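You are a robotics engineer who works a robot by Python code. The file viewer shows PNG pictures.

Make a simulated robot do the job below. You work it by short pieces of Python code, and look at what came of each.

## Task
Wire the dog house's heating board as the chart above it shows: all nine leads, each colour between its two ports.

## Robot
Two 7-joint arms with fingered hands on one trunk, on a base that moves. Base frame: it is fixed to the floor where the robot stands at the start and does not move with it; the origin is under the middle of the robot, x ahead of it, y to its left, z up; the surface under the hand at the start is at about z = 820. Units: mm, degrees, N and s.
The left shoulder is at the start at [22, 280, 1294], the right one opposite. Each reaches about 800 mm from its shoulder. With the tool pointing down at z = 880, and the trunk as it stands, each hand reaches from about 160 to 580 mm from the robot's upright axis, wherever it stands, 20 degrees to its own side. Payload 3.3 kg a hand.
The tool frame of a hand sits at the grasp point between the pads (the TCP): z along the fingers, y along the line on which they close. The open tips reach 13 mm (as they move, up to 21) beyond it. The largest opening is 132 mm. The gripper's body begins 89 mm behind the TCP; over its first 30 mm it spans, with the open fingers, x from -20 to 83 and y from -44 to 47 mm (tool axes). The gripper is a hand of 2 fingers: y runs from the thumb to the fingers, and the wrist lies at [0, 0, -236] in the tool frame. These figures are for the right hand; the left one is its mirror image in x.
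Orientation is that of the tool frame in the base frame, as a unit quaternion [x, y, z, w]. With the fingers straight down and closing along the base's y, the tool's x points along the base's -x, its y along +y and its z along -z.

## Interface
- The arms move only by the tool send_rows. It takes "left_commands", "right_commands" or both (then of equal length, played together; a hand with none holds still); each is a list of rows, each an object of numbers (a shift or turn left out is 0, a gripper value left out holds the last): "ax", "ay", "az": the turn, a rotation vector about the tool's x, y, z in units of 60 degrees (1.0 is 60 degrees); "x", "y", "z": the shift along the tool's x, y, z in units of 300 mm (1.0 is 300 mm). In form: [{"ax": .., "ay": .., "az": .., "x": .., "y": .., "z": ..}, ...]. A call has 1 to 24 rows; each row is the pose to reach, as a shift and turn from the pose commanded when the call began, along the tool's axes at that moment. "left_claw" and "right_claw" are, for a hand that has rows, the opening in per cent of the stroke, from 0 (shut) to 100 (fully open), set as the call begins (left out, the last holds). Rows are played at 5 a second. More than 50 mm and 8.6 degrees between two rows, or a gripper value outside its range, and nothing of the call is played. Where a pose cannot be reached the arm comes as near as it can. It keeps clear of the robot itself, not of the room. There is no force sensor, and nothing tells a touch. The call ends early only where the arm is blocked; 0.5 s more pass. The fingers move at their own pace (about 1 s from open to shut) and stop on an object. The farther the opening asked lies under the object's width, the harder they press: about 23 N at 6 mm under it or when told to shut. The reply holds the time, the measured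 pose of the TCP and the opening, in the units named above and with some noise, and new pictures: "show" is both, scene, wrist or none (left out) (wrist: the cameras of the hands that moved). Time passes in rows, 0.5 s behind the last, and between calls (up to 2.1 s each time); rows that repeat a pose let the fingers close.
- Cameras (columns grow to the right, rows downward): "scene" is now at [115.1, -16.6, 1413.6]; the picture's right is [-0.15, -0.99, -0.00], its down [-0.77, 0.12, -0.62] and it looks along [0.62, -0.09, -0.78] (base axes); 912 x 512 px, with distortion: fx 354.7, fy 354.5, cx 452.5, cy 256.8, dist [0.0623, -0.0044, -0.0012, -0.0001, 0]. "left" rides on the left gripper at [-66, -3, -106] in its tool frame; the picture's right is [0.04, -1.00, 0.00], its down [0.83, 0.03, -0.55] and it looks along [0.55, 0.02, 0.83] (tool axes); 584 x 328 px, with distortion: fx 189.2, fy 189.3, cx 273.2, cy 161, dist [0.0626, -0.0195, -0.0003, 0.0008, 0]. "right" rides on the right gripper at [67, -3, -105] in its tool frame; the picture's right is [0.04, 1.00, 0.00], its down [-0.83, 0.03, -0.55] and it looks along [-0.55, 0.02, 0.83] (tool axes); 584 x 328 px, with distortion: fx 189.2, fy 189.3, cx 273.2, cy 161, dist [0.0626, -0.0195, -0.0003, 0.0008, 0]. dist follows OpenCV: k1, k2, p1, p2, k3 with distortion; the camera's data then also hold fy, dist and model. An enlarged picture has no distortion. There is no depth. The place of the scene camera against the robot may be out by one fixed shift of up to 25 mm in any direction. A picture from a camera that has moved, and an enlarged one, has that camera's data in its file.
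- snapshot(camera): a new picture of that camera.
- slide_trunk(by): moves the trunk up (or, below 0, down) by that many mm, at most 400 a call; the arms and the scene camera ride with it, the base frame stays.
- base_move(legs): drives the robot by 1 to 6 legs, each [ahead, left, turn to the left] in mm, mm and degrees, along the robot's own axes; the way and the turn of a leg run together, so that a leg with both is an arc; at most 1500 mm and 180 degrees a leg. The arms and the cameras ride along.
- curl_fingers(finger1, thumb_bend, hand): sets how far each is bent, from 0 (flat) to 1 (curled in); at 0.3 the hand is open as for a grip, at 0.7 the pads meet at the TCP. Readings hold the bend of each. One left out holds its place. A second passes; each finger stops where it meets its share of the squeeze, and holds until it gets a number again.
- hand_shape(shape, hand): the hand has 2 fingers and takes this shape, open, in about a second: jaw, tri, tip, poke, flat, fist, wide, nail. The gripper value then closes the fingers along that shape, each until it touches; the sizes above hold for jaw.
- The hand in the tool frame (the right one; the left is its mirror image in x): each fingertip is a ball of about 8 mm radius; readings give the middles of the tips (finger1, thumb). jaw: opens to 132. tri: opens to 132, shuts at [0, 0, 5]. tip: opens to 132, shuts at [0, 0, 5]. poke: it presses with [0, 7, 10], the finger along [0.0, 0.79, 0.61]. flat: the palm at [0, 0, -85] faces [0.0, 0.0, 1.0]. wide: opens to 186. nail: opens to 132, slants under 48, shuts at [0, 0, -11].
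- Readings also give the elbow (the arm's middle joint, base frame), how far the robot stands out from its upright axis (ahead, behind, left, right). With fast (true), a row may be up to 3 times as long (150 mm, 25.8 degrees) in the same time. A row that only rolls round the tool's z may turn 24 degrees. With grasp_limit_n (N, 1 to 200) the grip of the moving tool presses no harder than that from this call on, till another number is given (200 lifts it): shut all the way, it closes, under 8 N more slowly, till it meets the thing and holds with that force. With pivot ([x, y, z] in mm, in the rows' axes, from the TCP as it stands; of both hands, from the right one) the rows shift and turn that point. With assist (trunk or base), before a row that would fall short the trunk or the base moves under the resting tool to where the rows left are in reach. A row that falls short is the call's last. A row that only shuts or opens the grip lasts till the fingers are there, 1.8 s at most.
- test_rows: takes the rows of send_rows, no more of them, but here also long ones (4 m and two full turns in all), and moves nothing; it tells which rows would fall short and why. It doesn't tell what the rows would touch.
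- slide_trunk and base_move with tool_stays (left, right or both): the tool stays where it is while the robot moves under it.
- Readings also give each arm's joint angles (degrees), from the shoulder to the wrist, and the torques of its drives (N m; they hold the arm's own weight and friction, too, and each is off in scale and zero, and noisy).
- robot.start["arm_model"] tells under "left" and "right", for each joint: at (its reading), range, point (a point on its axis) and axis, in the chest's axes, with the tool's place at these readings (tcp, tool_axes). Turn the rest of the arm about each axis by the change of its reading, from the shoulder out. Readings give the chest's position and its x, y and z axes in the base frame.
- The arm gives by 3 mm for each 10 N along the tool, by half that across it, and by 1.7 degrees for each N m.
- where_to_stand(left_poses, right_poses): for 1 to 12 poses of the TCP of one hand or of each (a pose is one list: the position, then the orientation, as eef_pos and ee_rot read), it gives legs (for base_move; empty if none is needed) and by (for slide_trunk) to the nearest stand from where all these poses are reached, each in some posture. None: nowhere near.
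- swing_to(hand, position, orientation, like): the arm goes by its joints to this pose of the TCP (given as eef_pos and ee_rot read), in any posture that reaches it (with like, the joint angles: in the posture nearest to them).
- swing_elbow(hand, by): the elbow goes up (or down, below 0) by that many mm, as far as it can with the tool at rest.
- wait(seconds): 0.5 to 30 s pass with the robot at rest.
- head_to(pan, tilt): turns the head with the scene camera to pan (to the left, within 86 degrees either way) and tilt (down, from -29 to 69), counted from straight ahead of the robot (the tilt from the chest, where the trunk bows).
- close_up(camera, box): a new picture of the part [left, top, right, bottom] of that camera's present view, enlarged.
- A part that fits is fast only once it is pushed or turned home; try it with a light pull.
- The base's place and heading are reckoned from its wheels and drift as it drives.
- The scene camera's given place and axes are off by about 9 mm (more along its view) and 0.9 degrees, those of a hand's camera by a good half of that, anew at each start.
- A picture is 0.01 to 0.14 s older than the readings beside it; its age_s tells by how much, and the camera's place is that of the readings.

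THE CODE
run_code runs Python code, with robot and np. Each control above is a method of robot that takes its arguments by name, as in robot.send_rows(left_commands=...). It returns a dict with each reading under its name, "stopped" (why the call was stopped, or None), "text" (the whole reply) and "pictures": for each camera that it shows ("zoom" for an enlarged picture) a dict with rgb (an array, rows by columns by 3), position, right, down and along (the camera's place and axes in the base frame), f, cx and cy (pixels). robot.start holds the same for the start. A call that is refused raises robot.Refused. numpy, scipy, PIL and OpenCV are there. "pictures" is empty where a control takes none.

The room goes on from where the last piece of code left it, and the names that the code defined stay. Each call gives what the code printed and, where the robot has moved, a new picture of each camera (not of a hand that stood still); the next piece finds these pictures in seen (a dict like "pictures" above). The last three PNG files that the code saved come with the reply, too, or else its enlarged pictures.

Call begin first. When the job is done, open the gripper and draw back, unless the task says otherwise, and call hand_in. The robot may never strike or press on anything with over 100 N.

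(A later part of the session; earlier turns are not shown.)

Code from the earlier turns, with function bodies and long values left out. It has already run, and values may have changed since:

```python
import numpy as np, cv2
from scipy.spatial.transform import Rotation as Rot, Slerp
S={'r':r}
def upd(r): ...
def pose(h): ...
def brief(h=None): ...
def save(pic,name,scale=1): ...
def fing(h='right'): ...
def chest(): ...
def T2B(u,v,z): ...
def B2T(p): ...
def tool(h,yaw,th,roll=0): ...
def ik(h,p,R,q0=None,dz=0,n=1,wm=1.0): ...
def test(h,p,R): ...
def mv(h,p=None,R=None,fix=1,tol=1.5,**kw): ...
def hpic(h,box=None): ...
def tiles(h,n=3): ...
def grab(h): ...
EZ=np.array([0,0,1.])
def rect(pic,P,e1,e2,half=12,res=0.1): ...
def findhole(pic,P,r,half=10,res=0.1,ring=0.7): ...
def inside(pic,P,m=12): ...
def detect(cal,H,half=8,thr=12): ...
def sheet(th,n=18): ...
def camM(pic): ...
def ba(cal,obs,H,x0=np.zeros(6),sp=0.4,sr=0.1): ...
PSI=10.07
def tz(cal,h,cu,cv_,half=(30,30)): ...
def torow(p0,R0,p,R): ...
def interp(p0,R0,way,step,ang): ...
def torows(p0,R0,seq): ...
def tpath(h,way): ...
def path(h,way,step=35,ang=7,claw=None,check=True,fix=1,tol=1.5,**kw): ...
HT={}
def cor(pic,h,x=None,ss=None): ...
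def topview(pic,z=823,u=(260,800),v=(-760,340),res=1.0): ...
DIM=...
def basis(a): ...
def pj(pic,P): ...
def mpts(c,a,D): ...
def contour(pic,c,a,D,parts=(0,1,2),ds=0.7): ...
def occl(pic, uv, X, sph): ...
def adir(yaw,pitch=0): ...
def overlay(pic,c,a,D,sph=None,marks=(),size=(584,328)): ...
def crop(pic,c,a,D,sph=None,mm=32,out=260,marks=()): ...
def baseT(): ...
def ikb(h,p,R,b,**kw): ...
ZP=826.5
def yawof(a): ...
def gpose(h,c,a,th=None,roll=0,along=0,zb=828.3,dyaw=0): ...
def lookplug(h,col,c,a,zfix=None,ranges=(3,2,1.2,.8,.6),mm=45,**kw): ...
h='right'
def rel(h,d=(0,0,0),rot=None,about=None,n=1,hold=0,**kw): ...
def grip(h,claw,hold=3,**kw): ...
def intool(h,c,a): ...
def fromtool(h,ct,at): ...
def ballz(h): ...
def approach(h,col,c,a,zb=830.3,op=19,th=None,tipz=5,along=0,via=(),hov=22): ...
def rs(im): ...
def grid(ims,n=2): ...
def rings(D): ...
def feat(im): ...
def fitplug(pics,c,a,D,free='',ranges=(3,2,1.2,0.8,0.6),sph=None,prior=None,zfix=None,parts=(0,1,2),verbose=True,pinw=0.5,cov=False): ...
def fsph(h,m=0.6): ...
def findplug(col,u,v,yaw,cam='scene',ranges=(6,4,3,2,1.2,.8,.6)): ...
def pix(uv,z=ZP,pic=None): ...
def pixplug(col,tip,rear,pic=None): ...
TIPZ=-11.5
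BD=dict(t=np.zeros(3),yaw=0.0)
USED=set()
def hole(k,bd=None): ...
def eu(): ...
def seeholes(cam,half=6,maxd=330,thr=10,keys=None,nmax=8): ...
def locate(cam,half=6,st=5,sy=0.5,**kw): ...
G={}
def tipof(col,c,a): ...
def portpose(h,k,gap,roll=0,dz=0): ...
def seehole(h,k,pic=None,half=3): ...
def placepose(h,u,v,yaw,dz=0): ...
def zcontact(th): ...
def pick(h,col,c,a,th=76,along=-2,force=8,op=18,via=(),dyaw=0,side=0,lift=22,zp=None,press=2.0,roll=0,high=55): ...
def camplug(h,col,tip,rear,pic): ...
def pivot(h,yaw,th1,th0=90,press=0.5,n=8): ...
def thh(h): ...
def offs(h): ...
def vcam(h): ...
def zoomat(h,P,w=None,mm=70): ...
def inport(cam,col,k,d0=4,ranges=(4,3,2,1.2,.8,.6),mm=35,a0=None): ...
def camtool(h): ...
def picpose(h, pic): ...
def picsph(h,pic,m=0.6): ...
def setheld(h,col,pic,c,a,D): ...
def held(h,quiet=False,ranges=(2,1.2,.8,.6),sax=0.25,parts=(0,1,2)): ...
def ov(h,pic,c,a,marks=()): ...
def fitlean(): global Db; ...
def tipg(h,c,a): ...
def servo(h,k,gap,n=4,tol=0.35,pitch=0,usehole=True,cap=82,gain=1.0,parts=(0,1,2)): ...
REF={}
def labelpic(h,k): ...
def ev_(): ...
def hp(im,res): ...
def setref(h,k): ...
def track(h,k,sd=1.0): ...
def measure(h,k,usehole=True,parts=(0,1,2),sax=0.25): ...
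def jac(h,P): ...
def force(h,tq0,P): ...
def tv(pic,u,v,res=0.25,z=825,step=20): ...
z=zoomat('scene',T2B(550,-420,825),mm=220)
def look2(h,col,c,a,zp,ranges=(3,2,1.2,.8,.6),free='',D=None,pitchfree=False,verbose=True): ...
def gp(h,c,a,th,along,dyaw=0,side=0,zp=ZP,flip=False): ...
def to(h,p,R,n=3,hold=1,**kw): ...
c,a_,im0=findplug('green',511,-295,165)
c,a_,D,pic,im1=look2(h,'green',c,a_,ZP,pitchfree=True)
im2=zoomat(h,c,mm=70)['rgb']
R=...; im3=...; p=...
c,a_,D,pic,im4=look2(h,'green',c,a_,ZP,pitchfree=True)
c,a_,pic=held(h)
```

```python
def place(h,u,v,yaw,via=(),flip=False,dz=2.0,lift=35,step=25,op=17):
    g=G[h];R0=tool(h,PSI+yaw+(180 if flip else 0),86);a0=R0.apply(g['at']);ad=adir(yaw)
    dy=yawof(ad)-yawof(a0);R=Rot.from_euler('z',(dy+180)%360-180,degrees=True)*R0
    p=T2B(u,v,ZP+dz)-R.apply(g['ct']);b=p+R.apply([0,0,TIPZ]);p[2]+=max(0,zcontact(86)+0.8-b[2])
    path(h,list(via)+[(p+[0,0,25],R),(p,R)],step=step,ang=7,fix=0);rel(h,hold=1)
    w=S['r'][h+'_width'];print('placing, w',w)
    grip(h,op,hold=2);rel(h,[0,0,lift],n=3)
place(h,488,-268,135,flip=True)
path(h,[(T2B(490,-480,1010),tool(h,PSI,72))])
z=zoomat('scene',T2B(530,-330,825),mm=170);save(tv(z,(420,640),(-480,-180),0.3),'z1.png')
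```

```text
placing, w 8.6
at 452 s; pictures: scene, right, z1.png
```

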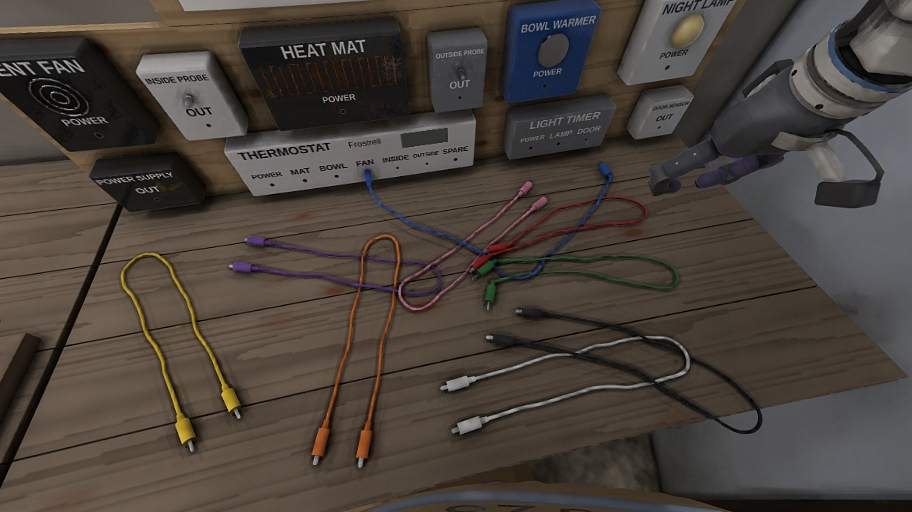

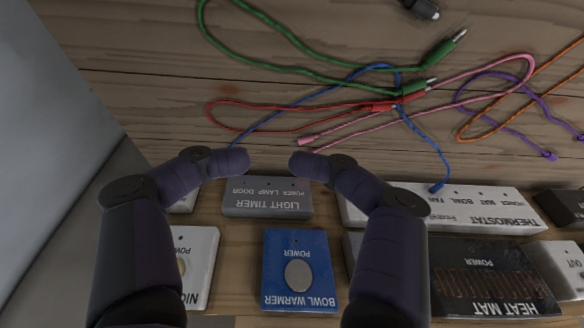

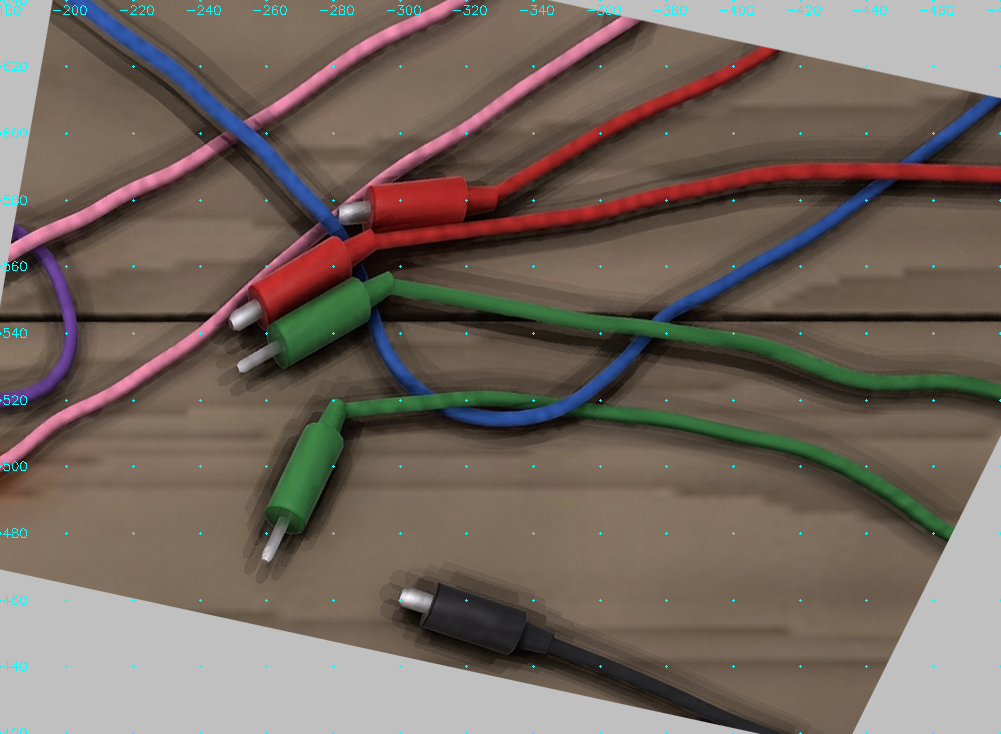

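```python
def cablepick(h,u,v,yaw,op=13,force=8,via=(),zb=None):
    R=tool(h,PSI+yaw,90);b=T2B(u,v,zb or zcontact(90));p=b-TIPZ*R.apply([0,0,1])
    path(h,list(via)+[(p+[0,0,50],R),(p+[0,0,20],R)],fix=0);grip(h,op,hold=3)
    im0=zoomat(h,b,mm=52)['rgb'];to(h,p+[0,0,5],R,n=2);to(h,p-[0,0,1.5],R,n=2);im1=zoomat(h,b,mm=52)['rgb']
    grip(h,0,hold=4,grasp_limit_n=force);im2=zoomat(h,b,mm=52)['rgb']
    rel(h,[0,0,25],n=4,hold=1);fing(h);im3=zoomat(h,b+[0,0,25],mm=52)['rgb'];return [im0,im1,im2,im3]
ims=cablepick(h,547,-340,81);save(grid(ims),'z1.png')
```

```text
nail w 1.7 tips [[-0.5, 7.9, -11.5], [-0.3, -8.6, -12.0]] bend [0.75, 0.87]
at 462 s; pictures: scene, right, z1.png
```

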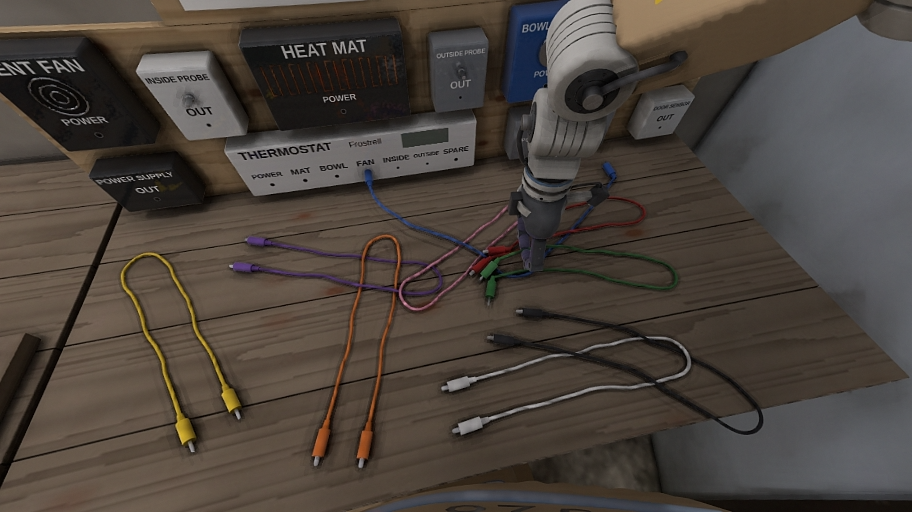

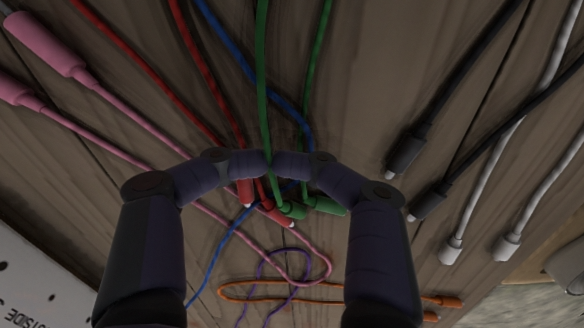

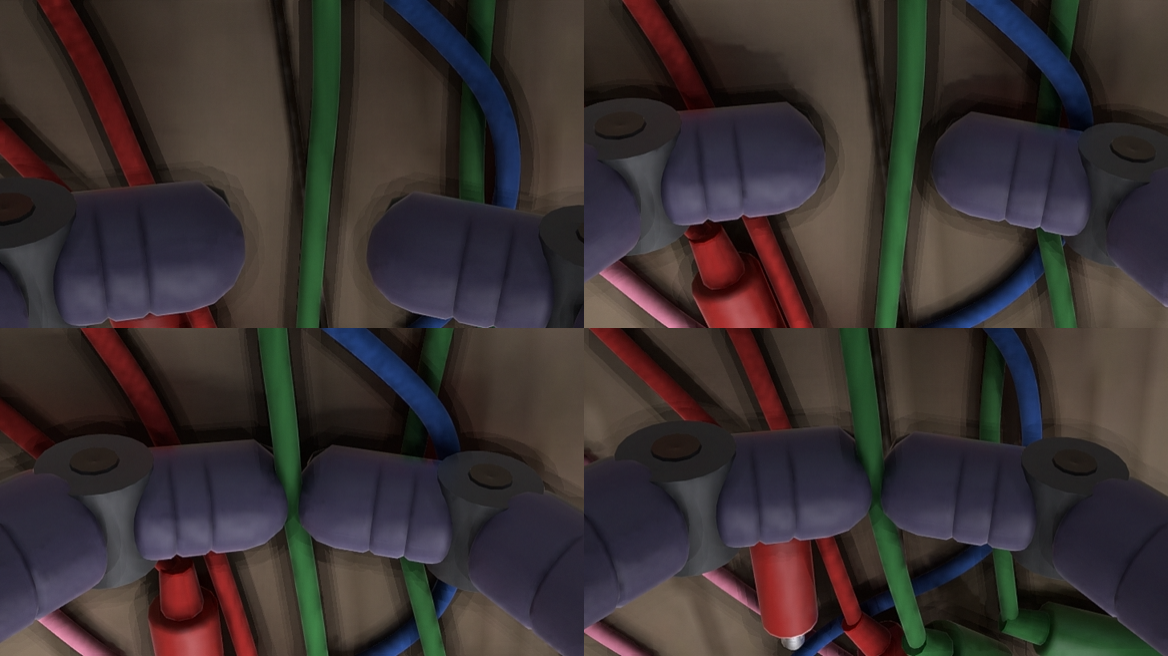

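```python
R=tool(h,PSI+85,88)
path(h,[(T2B(540,-360,905),R),(T2B(505,-560,905),R),(T2B(508,-565,870),R),(T2B(510,-580,825),R)],step=20,fix=0);fing()
grip(h,17,hold=2);rel(h,[0,0,60],n=3)
path(h,[(T2B(490,-500,1020),tool(h,PSI+20,72))])
z=zoomat('scene',T2B(550,-460,825),mm=330);save(tv(z,(400,740),(-720,-200),0.45),'z1.png')
```

```text
nail w 1.6 tips [[-0.5, 7.9, -11.5], [-0.3, -8.6, -12.0]] bend [0.75, 0.87]
at 473 s; pictures: scene, right, z1.png
```

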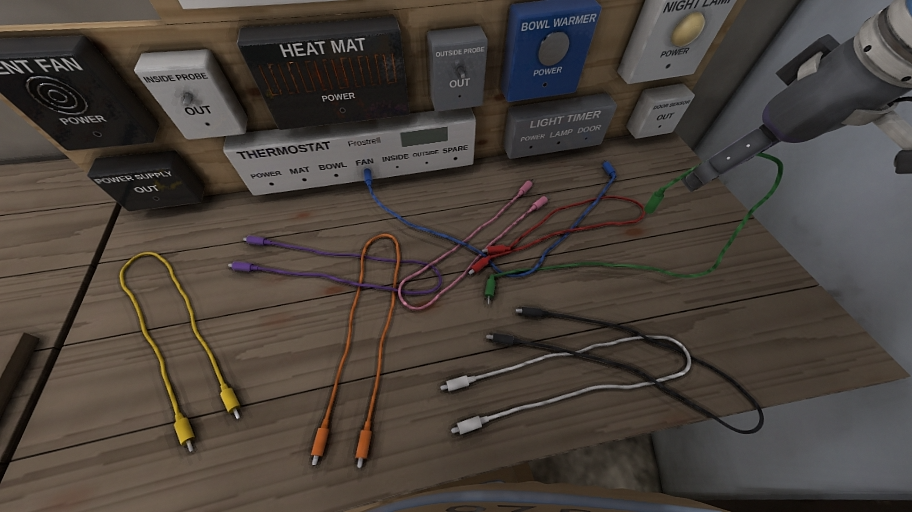

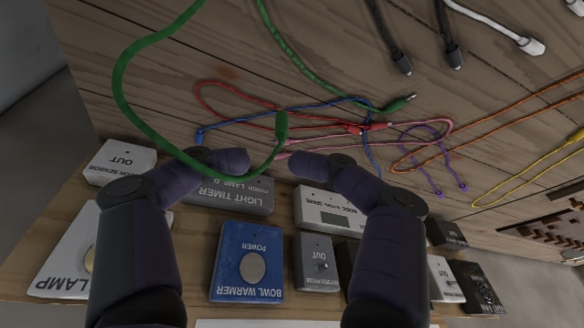

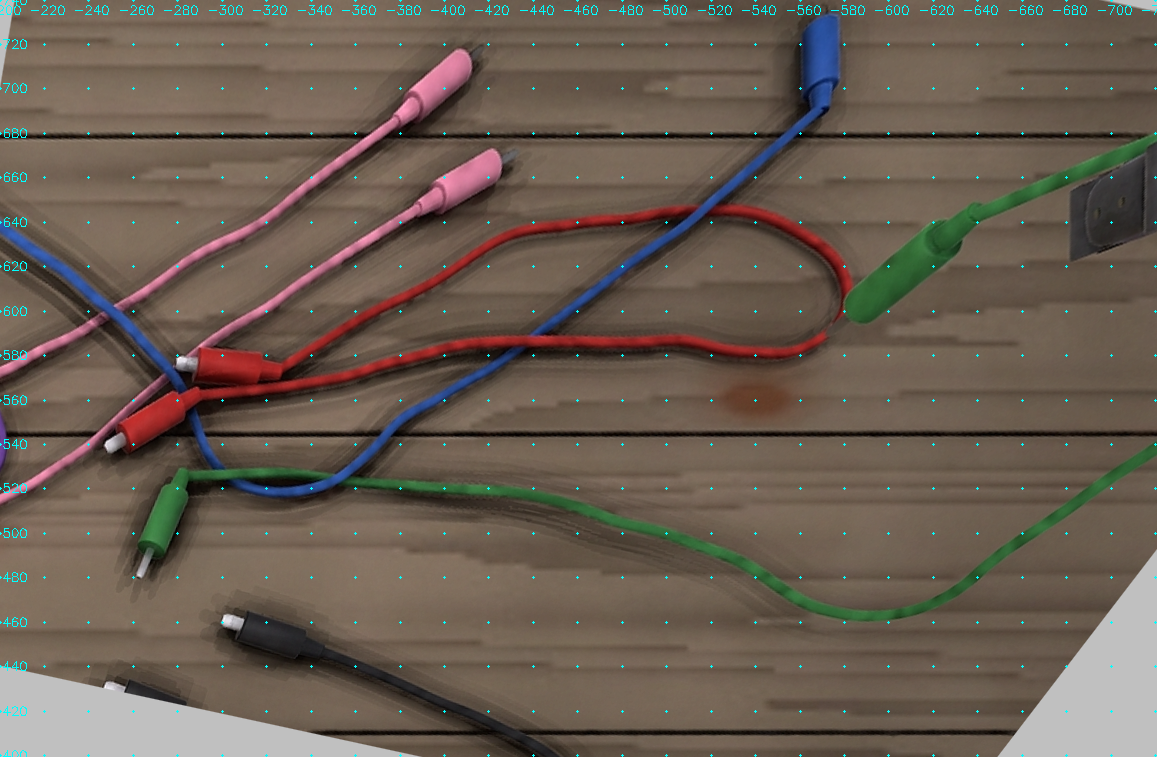

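```python
R=tool(h,PSI+70,88)
path(h,[(T2B(505,-560,900),R),(T2B(505,-575,855),R)],step=20,fix=0)
grip(h,100,hold=6);im1=hpic(h)['rgb']
rel(h,[0,0,70],n=4,hold=2);save(grid([im1,hpic(h)['rgb']]),'z1.png')
```

```text
at 481 s; pictures: scene, right, z1.png
```

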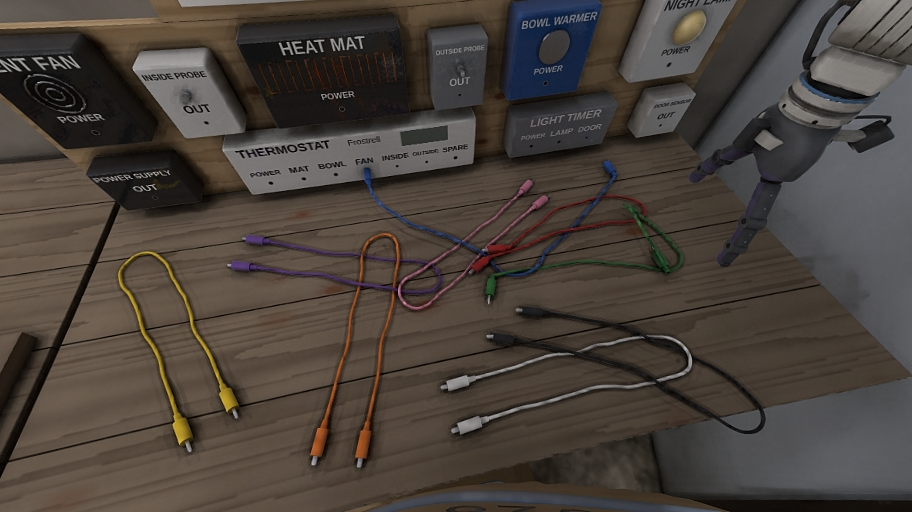

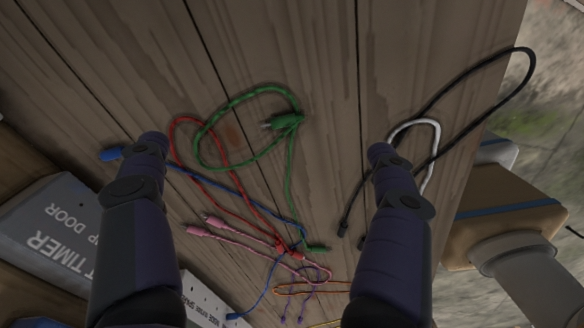

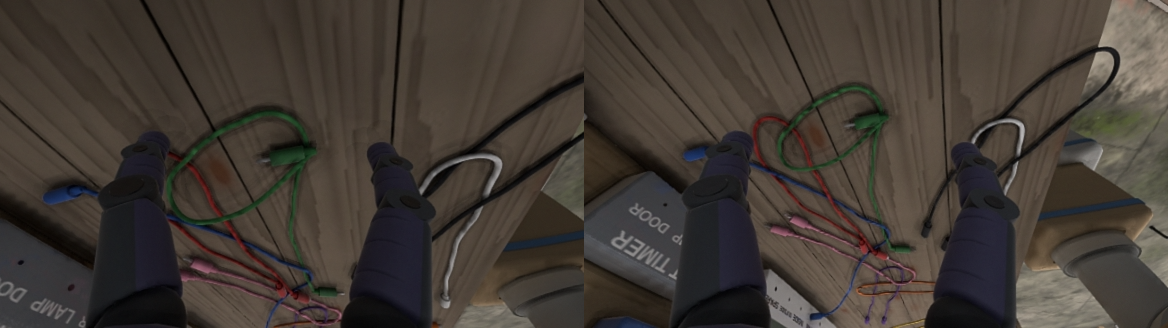

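```python
z=zoomat('scene',T2B(560,-480,825),mm=240);save(tv(z,(440,720),(-660,-240),0.36),'z1.png');save(zoomat(h,T2B(540,-520,825),mm=130),'z2.png',2)
```

```text
at 481 s; pictures: z1.png, z2.png
```

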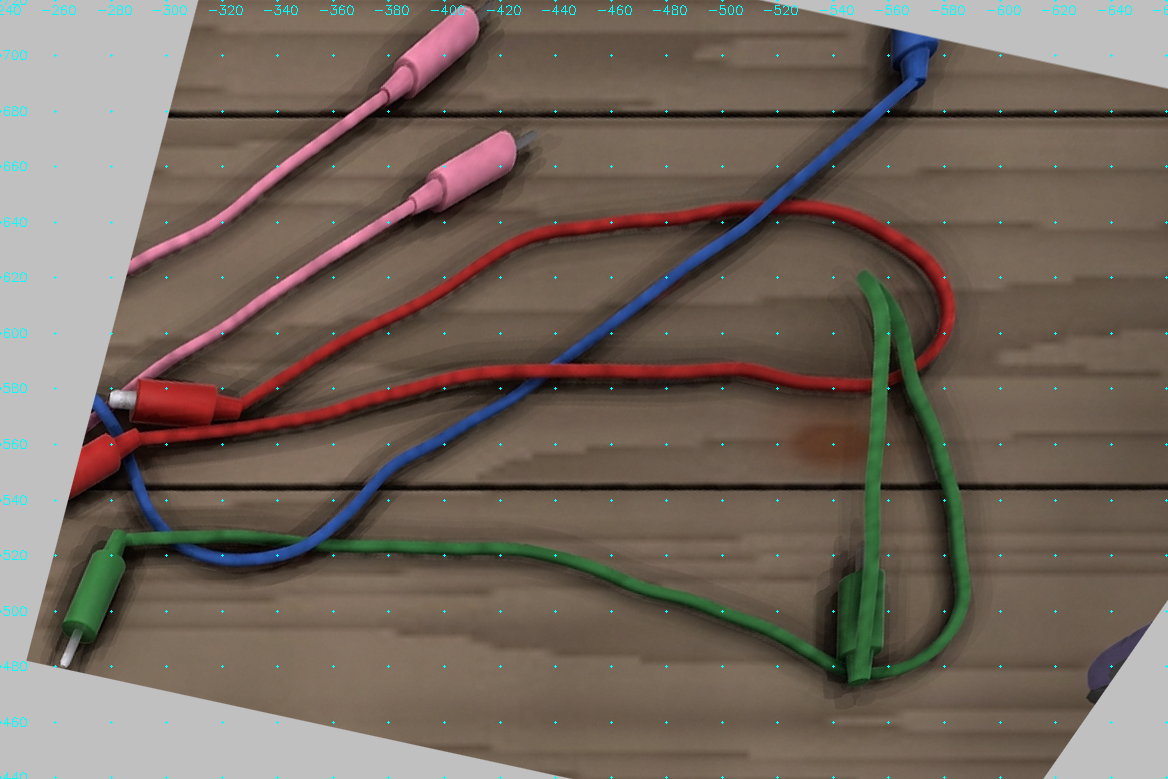

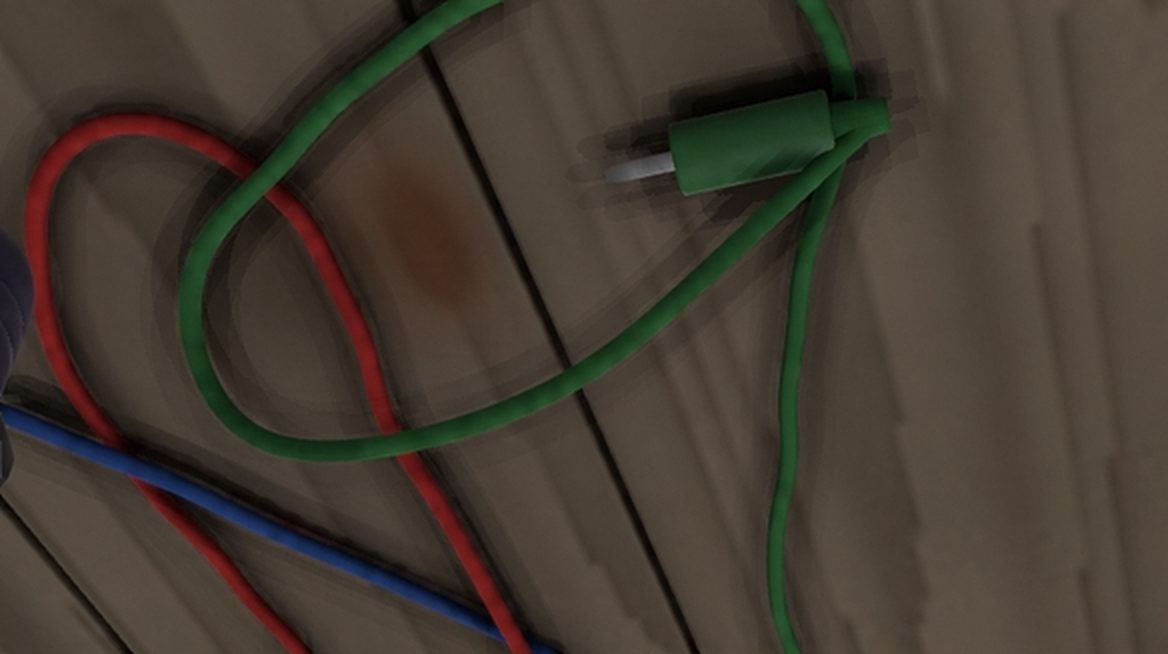

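```python
def pick(h,col,c,a,th=82,along=-4.5,force=18,op=17,via=(),dyaw=0,side=0,lift=22,zp=ZP,press=3.5,high=55,flip=False,pitchfree=False,f0=8):
    kw=dict(dyaw=dyaw,side=side,flip=flip)
    p,R=gp(h,c,a,th,along,zp=zp,**kw);way=list(via)+[(p+[0,0,high],R),(p+[0,0,24],R)]
    ok,t=tpath(h,way+[(p,R)])
    if not ok:print(t);raise RuntimeError('reach')
    w=S['r'][h+'_width']
    if w>60:
        path(h,way[:-1],claw=35,fix=0,check=False);path(h,way[-1:],claw=op,fix=0,check=False)
    else:path(h,way,claw=op if abs(w-op*1.32)>3 else None,fix=0,check=False)
    rel(h,hold=1)
    c,a,D,pic,im0=look2(h,col,c,a,zp,ranges=(5,4,3,2,1.2,.8,.6),pitchfree=pitchfree)
    p,R=gp(h,c,a,th,along,zp=zp,**kw);to(h,p+[0,0,8],R)
    c,a,D,pic,im1=look2(h,col,c,a,zp,verbose=False,pitchfree=pitchfree);tq0=np.array(S['r'][h+'_joint torques'])
    p,R=gp(h,c,a,th,along,zp=zp,**kw);pp,Rp=picpose(h,pic);rel(h,p-[0,0,press]-pp,R*Rp.inv(),n=3,hold=1)
    F_=force_(h,tq0,p)
    if F_[2]>-3.5:rel(h,[0,0,-1.8],hold=1);F_=force_(h,tq0,p)
    print('down: err',B2T(pose(h)[0]-p),'F',F_)
    grip(h,0,hold=3,grasp_limit_n=f0)
    c,a,D,pic,im2=look2(h,col,c,a,zp,verbose=True,free='R r1 r2',pitchfree=pitchfree);setheld(h,col,pic,c,a,D);print('closed: off %.1f ax %.1f w %.1f'%(*offs(h),S['r'][h+'_width']))
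    rel(h,[0,0,lift+press],n=4,hold=0)
    if force!=f0:grip(h,0,hold=2,grasp_limit_n=force)
    c,a,pic=held(h);return [im0,im1,im2,ov(h,pic,c,a)]
def force_(h,tq0,P):
    w=1/np.array([.6,.45,.25,.4,.15,.12,.05]);return B2T(np.linalg.lstsq(jac(h,P)*w[:,None],(np.array(S['r'][h+'_joint torques'])-tq0)*w,rcond=None)[0])
c,a_,im0=findplug('green',502,-272,158)
ims=pick(h,'green',c,a_,via=[(T2B(500,-400,920),tool(h,PSI+110,85))])
upd(robot.wait(seconds=4));c,a_,pic=held(h);ims.append(ov(h,pic,c,a_));save(grid(ims),'z1.png')
```

```text
fit c [ 504.64 -273.3   826.5 ] yaw 156.6 pitch 0.1 {} n 198 inl 0.96
fit c [ 502.14 -273.36  826.53] yaw 156.3 pitch 0.3 {} n 181 inl 0.93
down: err [ 0.65 -2.65 -1.09] F [ 2.28 -0.6  -5.7 ]
fit c [ 504.15 -273.08  826.5 ] yaw 156.9 pitch -0.1 {'R': 6.35, 'r1': 3.92, 'r2': 2.91} n 127 inl 0.92
closed: off -0.5 ax 3.9 w 12.6
  held: off 0.9 ax 4.1 y 0.5 th 81.7 yawrel 0.4 w 8.3
  held: off 0.9 ax 4.1 y 0.4 th 81.4 yawrel 0.4 w 8.3
at 496 s; pictures: scene, right, z1.png
```

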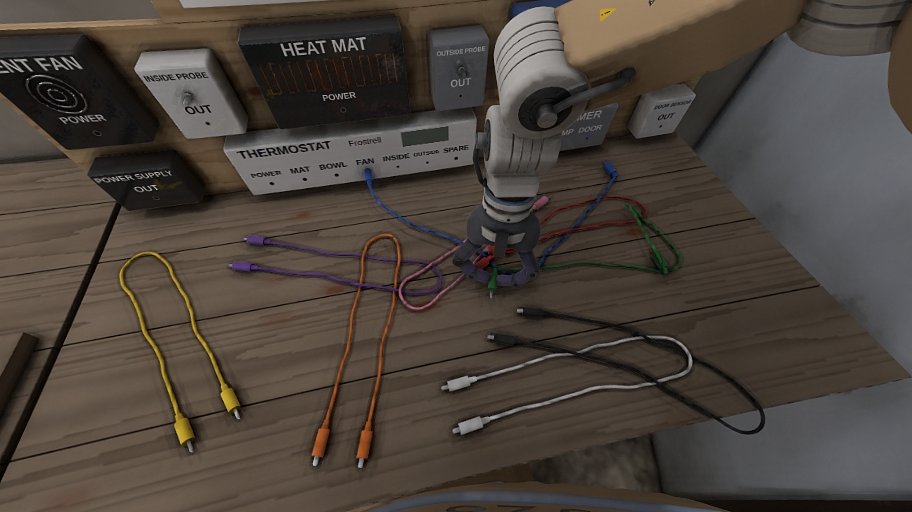

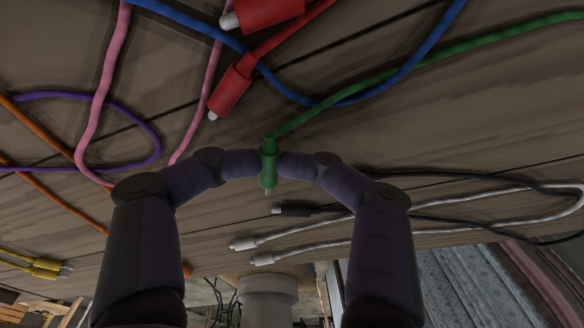

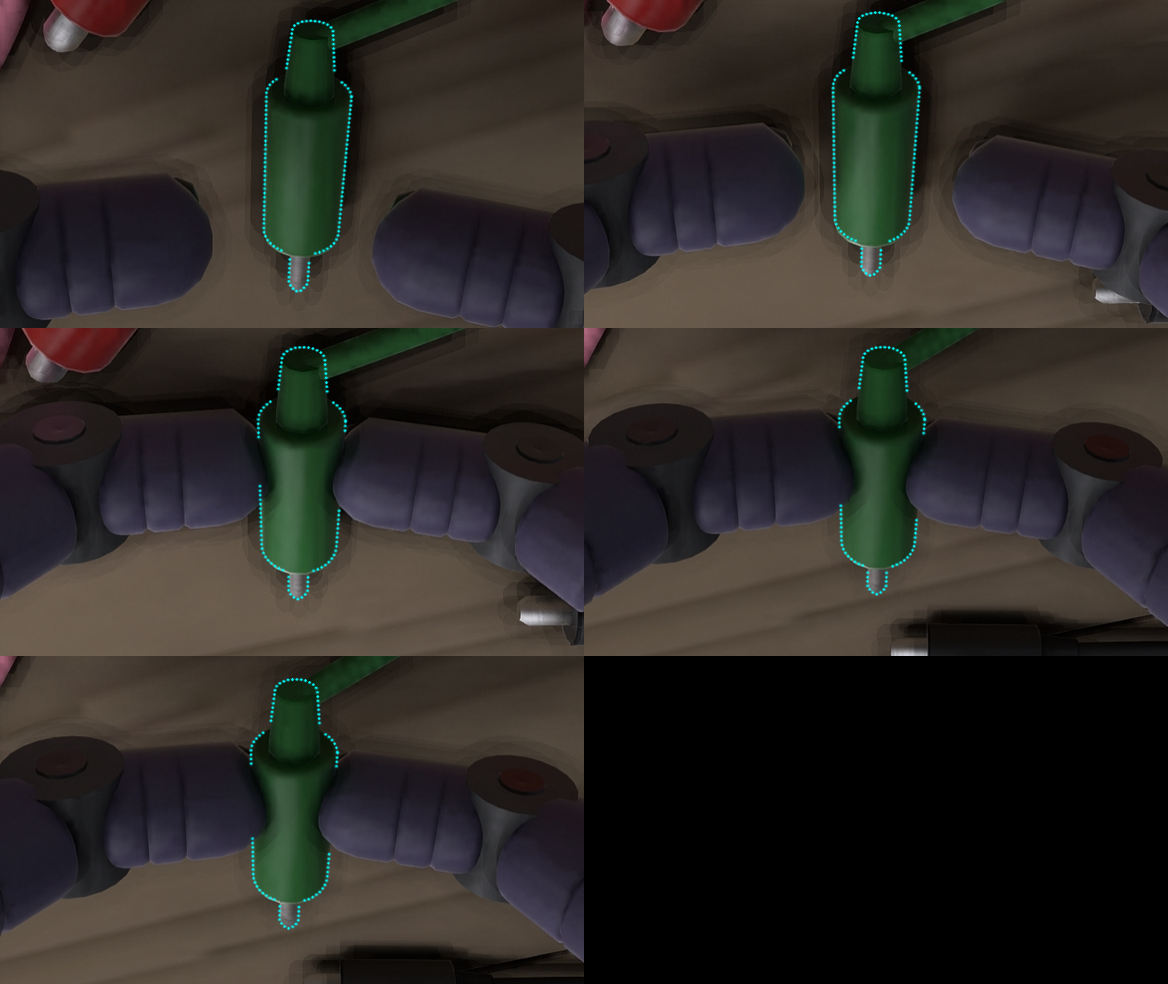

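```python
place(h,543,-338,75,via=[(T2B(520,-262,836),tool(h,PSI+95,84)),(T2B(540,-300,836),tool(h,PSI+80,84))],dz=3,step=15,op=15)
path(h,[(T2B(490,-500,1020),tool(h,PSI+20,72))])
z=zoomat('scene',T2B(560,-440,825),mm=260);save(tv(z,(440,720),(-660,-220),0.38),'z1.png')
```

```text
placing, w 8.2
at 506 s; pictures: scene, right, z1.png
```

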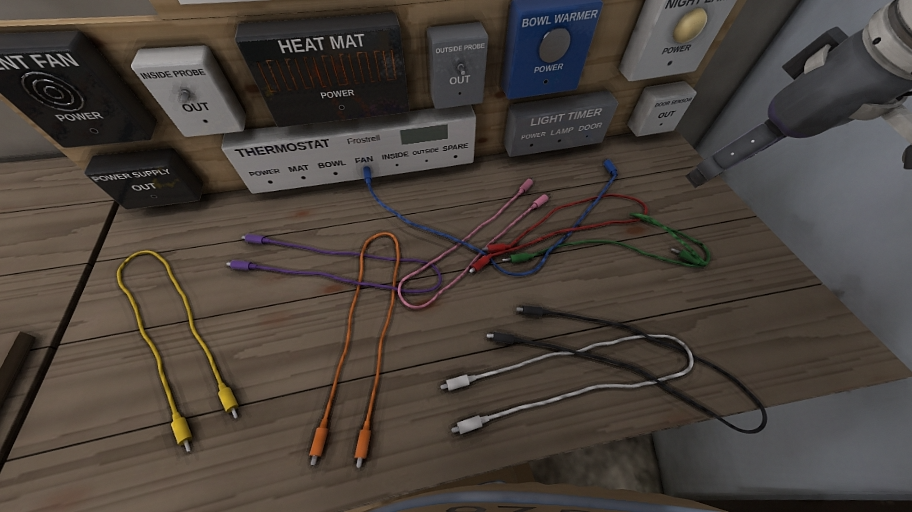

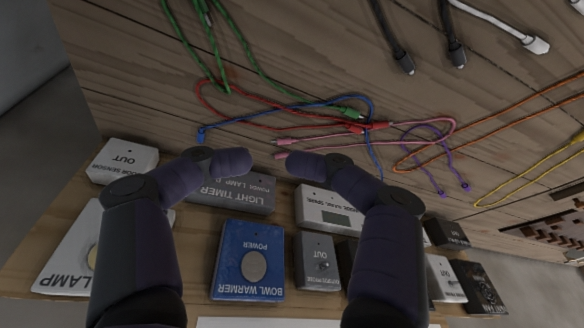

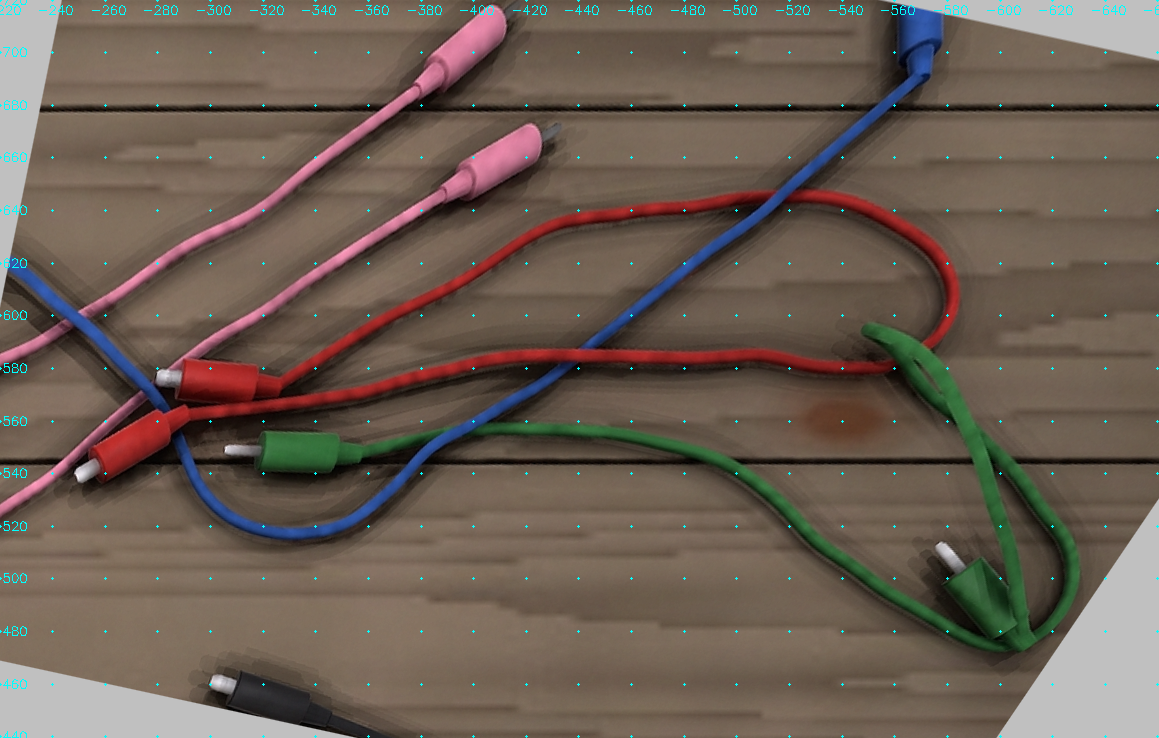

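```python
def turn(to_heading,pan=None):
    d=to_heading-baseT()[2];r=upd(robot.base_move(legs=[[0,0,float(d)]]));print('base',np.round(baseT(),1),r['stopped'])
    if pan is not None:upd(robot.head_to(pan=pan,tilt=56))
path(h,[(T2B(540,-420,960),tool(h,PSI+20,78))])
turn(34,pan=-30);brief()
locate('scene',half=9,keys=['MAT','TPOWER','supply','iprobe','vent','SPARE','LPOWER'])
c,a_,im0=findplug('purple',675,80,68)
ims=pick(h,'purple',c,a_,via=[(T2B(650,-20,930),tool(h,PSI+60,80))],side=-1.5)
save(grid(ims),'z1.png');brief(h)
```

```text
base [ 140.2 -122.7   34.1] None
left pos [116.9, 407.4, 1019.3] rot [0.916, 0.38, 0.121, -0.047] w 131.8 J [151.1, 69.0, -125.7, 134.8, -84.2, 15.0, 62.7] elb [-146.8, 361.2, 1288.7]
right pos [654.8, -32.8, 957.6] rot [-0.526, 0.844, 0.054, 0.09] w 18.6 J [124.2, 46.7, -119.2, 117.6, -67.8, 8.0, 49.5] elb [644.3, -291.5, 1295.6]
t 511.8 stopped None chest [166.3, -92.8, 1189.9] xyh [159.5, -96.3, 44.2]
board [-0.63 -4.03  0.02] yaw -0.36 {'iprobe': 0.25, 'MAT': 0.02, 'vent': 0.07, 'SPARE': 0.21, 'TPOWER': 0.18, 'LPOWER': 0.14, 'supply': 0.31}
fit c [676.34  77.4  826.5 ] yaw 67.9 pitch 0.1 {} n 185 inl 0.98
fit c [675.95  77.91 826.52] yaw 68.1 pitch 0.2 {} n 172 inl 0.95
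down: err [ 0.11  1.68 -0.69] F [ -0.61  -0.46 -11.78]
fit c [679.02  77.51 826.5 ] yaw 67.4 pitch 0.1 {'R': 6.5, 'r1': 4.05, 'r2': 3.07} n 115 inl 0.90
closed: off 0.1 ax 2.2 w 13.2
  held: off 2.4 ax 2.6 y -0.1 th 82.8 yawrel -0.4 w 8.2
right pos [650.4, 193.7, 837.5] rot [-0.628, 0.775, 0.045, 0.053] w 8.2 J [93.8, -8.2, -134.4, 33.2, -54.0, 35.0, 21.4] elb [536.1, -39.3, 1184.4]
t 520.8 stopped None chest [166.5, -92.3, 1190.6] xyh [159.5, -96.3, 44.2]
at 521 s; pictures: scene, right, left, z1.png
```

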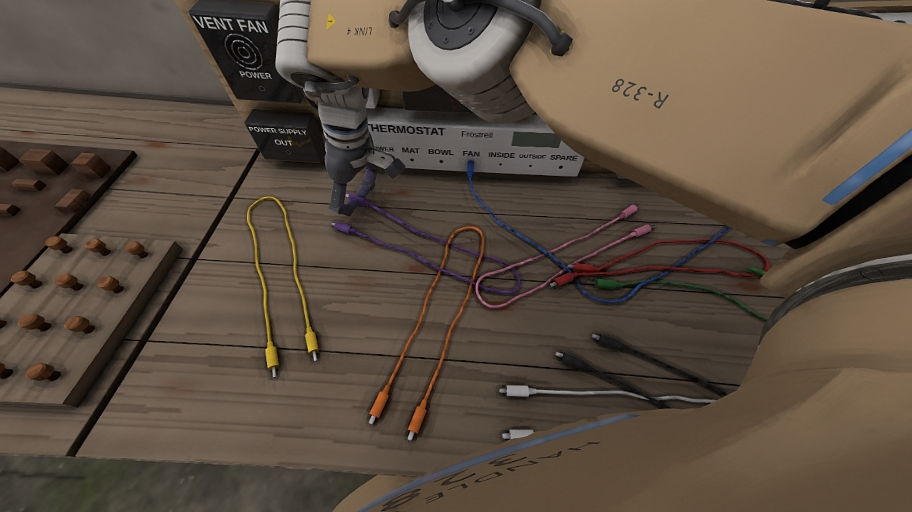

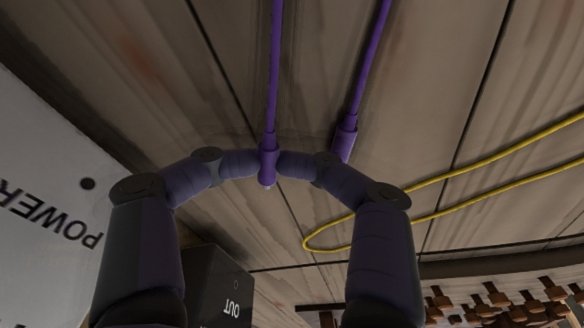

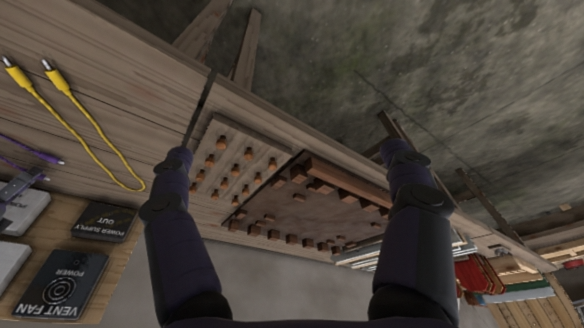

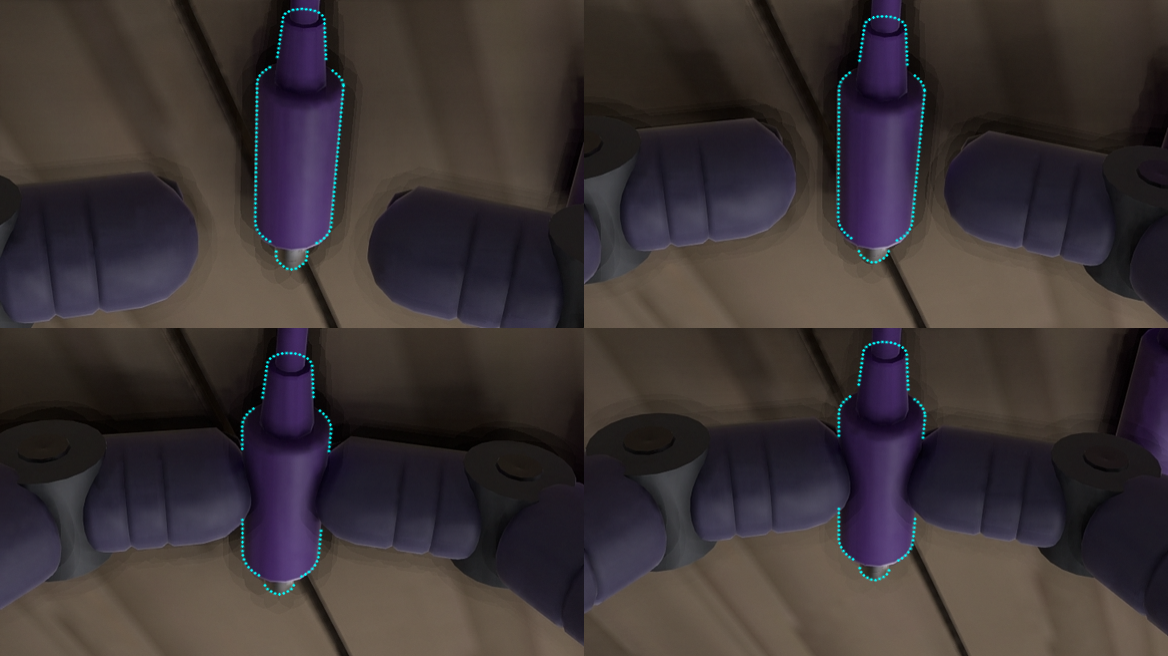

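```python
def capof(h,k):
    g=14+offs(h)[1]
    return min(88,np.degrees(np.arccos(np.clip((37-g)/132,0,1)))) if HT[k][2]<900 else min(88,np.degrees(np.arccos(np.clip((27-g)/78,0,1))))
def portpose(h,k,gap,roll=0,dz=0,dv=0):
    g=G[h];pt=max(0,np.degrees(np.arccos(g['at'][2]))-capof(h,k));ad=adir(BD['yaw'],pt)
    R0=tool(h,PSI+BD['yaw'],80,roll);a0=R0.apply(g['at']);ax=np.cross(a0,ad);R=Rot.from_rotvec(ax/np.linalg.norm(ax)*np.arccos(np.clip(a0@ad,-1,1)))*R0
    return hole(k)-eu()*gap+[0,0,dz]+dv*ev_()-R.apply(tipg(h,g['ct'],g['at'])),R
def lineup(h,k,via=(),roll=0,step=20):
    REF.pop(k,None);USED.discard(k);p,R=portpose(h,k,32,roll);p2,_=portpose(h,k,-G[h]['D']['Lp']-8,roll)
    ok,t=tpath(h,list(via)+[(p,R),(p2,R)])
    if not ok:print(t);raise RuntimeError('reach')
    path(h,list(via)+[(p,R)],step=step,ang=6,fix=0,check=False);rel(h,hold=1)
    if S['r'][h+'_width']<3:raise RuntimeError('lost')
    c,a,pic=held(h,ranges=(4,3,2,1.2,.8,.6));ims=[ov(h,pic,c,a)];locate(h,half=8);cap=capof(h,k)
    if np.degrees(np.arccos(G[h]['at'][2]))-cap>5:print('too steep');return ims,False
    servo(h,k,15,n=1,cap=cap);locate(h,st=1.5,sy=.3);im=setref(h,k)
    if im is None:return ims+[labelpic(h,k)['rgb']],False
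    ims.append(servo(h,k,2.5,n=4,gain=.8,tol=.4,cap=cap));return ims+[im],True
def push(h,k,fmax=17,nmax=12):
    g=G[h];Lp=g['D']['Lp'];c,a,t,P,pic=measure(h,k);tq0=np.array(S['r'][h+'_joint torques']);ims=[];ax0=offs(h)[1];last=9;ok=False;adv=0
    for i in range(nmax):
        d=P-t;gap=d@eu();lat=d-gap*eu();st=2.2 if gap>-3 or gap<-Lp+5 else 3.2
        rel(h,st*eu()+(0.7*lat if gap>-1 else 0),n=2,hold=1);adv+=st
        c,a,t,P,pic=measure(h,k,parts=(0,2),sax=0.5);F_=force_(h,tq0,t);gap=(P-t)@eu();print('      F',F_);im=ov(h,pic,c,a,marks=[P,t])
        if i==1:ims.append(im)
        if gap>-2.5 and F_[0]>8:print('blocked at the mouth');break
        if offs(h)[1]<ax0-3 or abs(np.degrees(np.arcsin(a[2])))>7 or abs(yawof(a)-BD['yaw'])>7:print('slipping');break
        if gap<-Lp+1.0 and last-gap<0.7 and F_[0]>13:ok=True;break
        if F_[0]>fmax+6:print('force limit');break
        last=gap
    g['tq0']=tq0;g['gap']=gap;g['F']=F_[0];ims.append(im);return ims,ok
def tug(h,k):
    g=G[h];tq0=g['tq0'];F=g['F']
    for i in range(4):
        rel(h,-np.clip((F+3.5)/3.0,1,4.5)*eu(),n=2,hold=1);F=force_(h,tq0,hole(k))[0]
        if F<-2:break
    c,a,t,P,pic=measure(h,k,parts=(0,2),sax=0.7);gap=(P-t)@eu();print('tug F %.1f moved %.1f'%(F,gap-g['gap']))
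    rel(h,1.5*eu(),n=1,hold=0);return gap-g['gap']<0.8
def letgo(h,k,op=15,back=14,up=26):
    grip(h,op,hold=2);USED.add(k);rel(h,-back*eu()+[0,0,up],n=3)
ims,ok=lineup(h,'BOWL',via=[(T2B(670,10,865),tool(h,PSI+40,82))]);save(grid(ims),'z1.png');brief(h)
```

```text
held: off 2.5 ax 2.5 y -0.1 th 83.3 yawrel -1.1 w 8.0
board [-1.51 -3.66  1.23] yaw -0.48 {'BOWL': 0.03, 'MAT': 0.02, 'OUTSIDE': 0.04}
  gap 31.2 dv 2.69 dz 1.32 | yaw -0.2 pitch 2.3 | hole | off 2.5 ax 2.5 th 83.2 hand 80.8 w 8.0 | tq [18.56, -0.86, 3.7, -1.45, -0.13, -0.13]
  gap 14.2 dv -0.77 dz 0.51 | yaw -0.0 pitch 2.6 | hole | off 2.9 ax 2.6 th 83.2 hand 80.5 w 8.0 | tq [19.99, -0.39, 3.71, -1.44, 0.02, -0.19]
board [-0.94 -3.99 -0.63] yaw -0.44 {'BOWL': 0.02, 'OUTSIDE': 0.03}
  gap 14.6 dv -0.83 dz 0.16 | yaw -0.0 pitch 2.6 | trk 1.00 [-0.  0.  0.] | off 2.9 ax 2.6 th 83.2 hand 80.5 w 8.0 | tq [19.99, -0.39, 3.71, -1.44, 0.02, -0.19]
  gap 1.2 dv -0.01 dz 0.31 | yaw 0.1 pitch 2.7 | trk 0.96 [-0.7 -0.   1.4] | off 3.0 ax 2.6 th 83.3 hand 80.7 w 8.0 | tq [19.88, -0.23, 3.5, -1.6, 0.06, -0.21]
  gap 3.3 dv -0.45 dz -0.66 | yaw 0.0 pitch 2.9 | trk 0.97 [ 0.3  0.1 -0.5] | off 3.0 ax 2.6 th 83.4 hand 80.4 w 8.0 | tq [19.23, -0.33, 3.14, -2.13, 0.09, -0.02]
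  gap 3.2 dv -0.15 dz -0.33 | yaw -0.0 pitch 2.9 | trk 0.98 [-0.1  0.1  0.1] | off 3.0 ax 2.6 th 83.5 hand 80.5 w 8.0 | tq [19.73, -0.59, 3.37, -1.81, -0.02, -0.12]
right pos [736.0, 66.0, 855.6] rot [-0.091, 0.992, 0.009, 0.082] w 8.0 J [98.0, 18.5, -114.2, 60.9, -70.9, 6.7, 77.6] elb [627.4, -136.6, 1203.0]
t 527.7 stopped None chest [166.6, -92.2, 1184.7] xyh [159.5, -96.3, 44.2]
at 528 s; pictures: scene, right, z1.png
```

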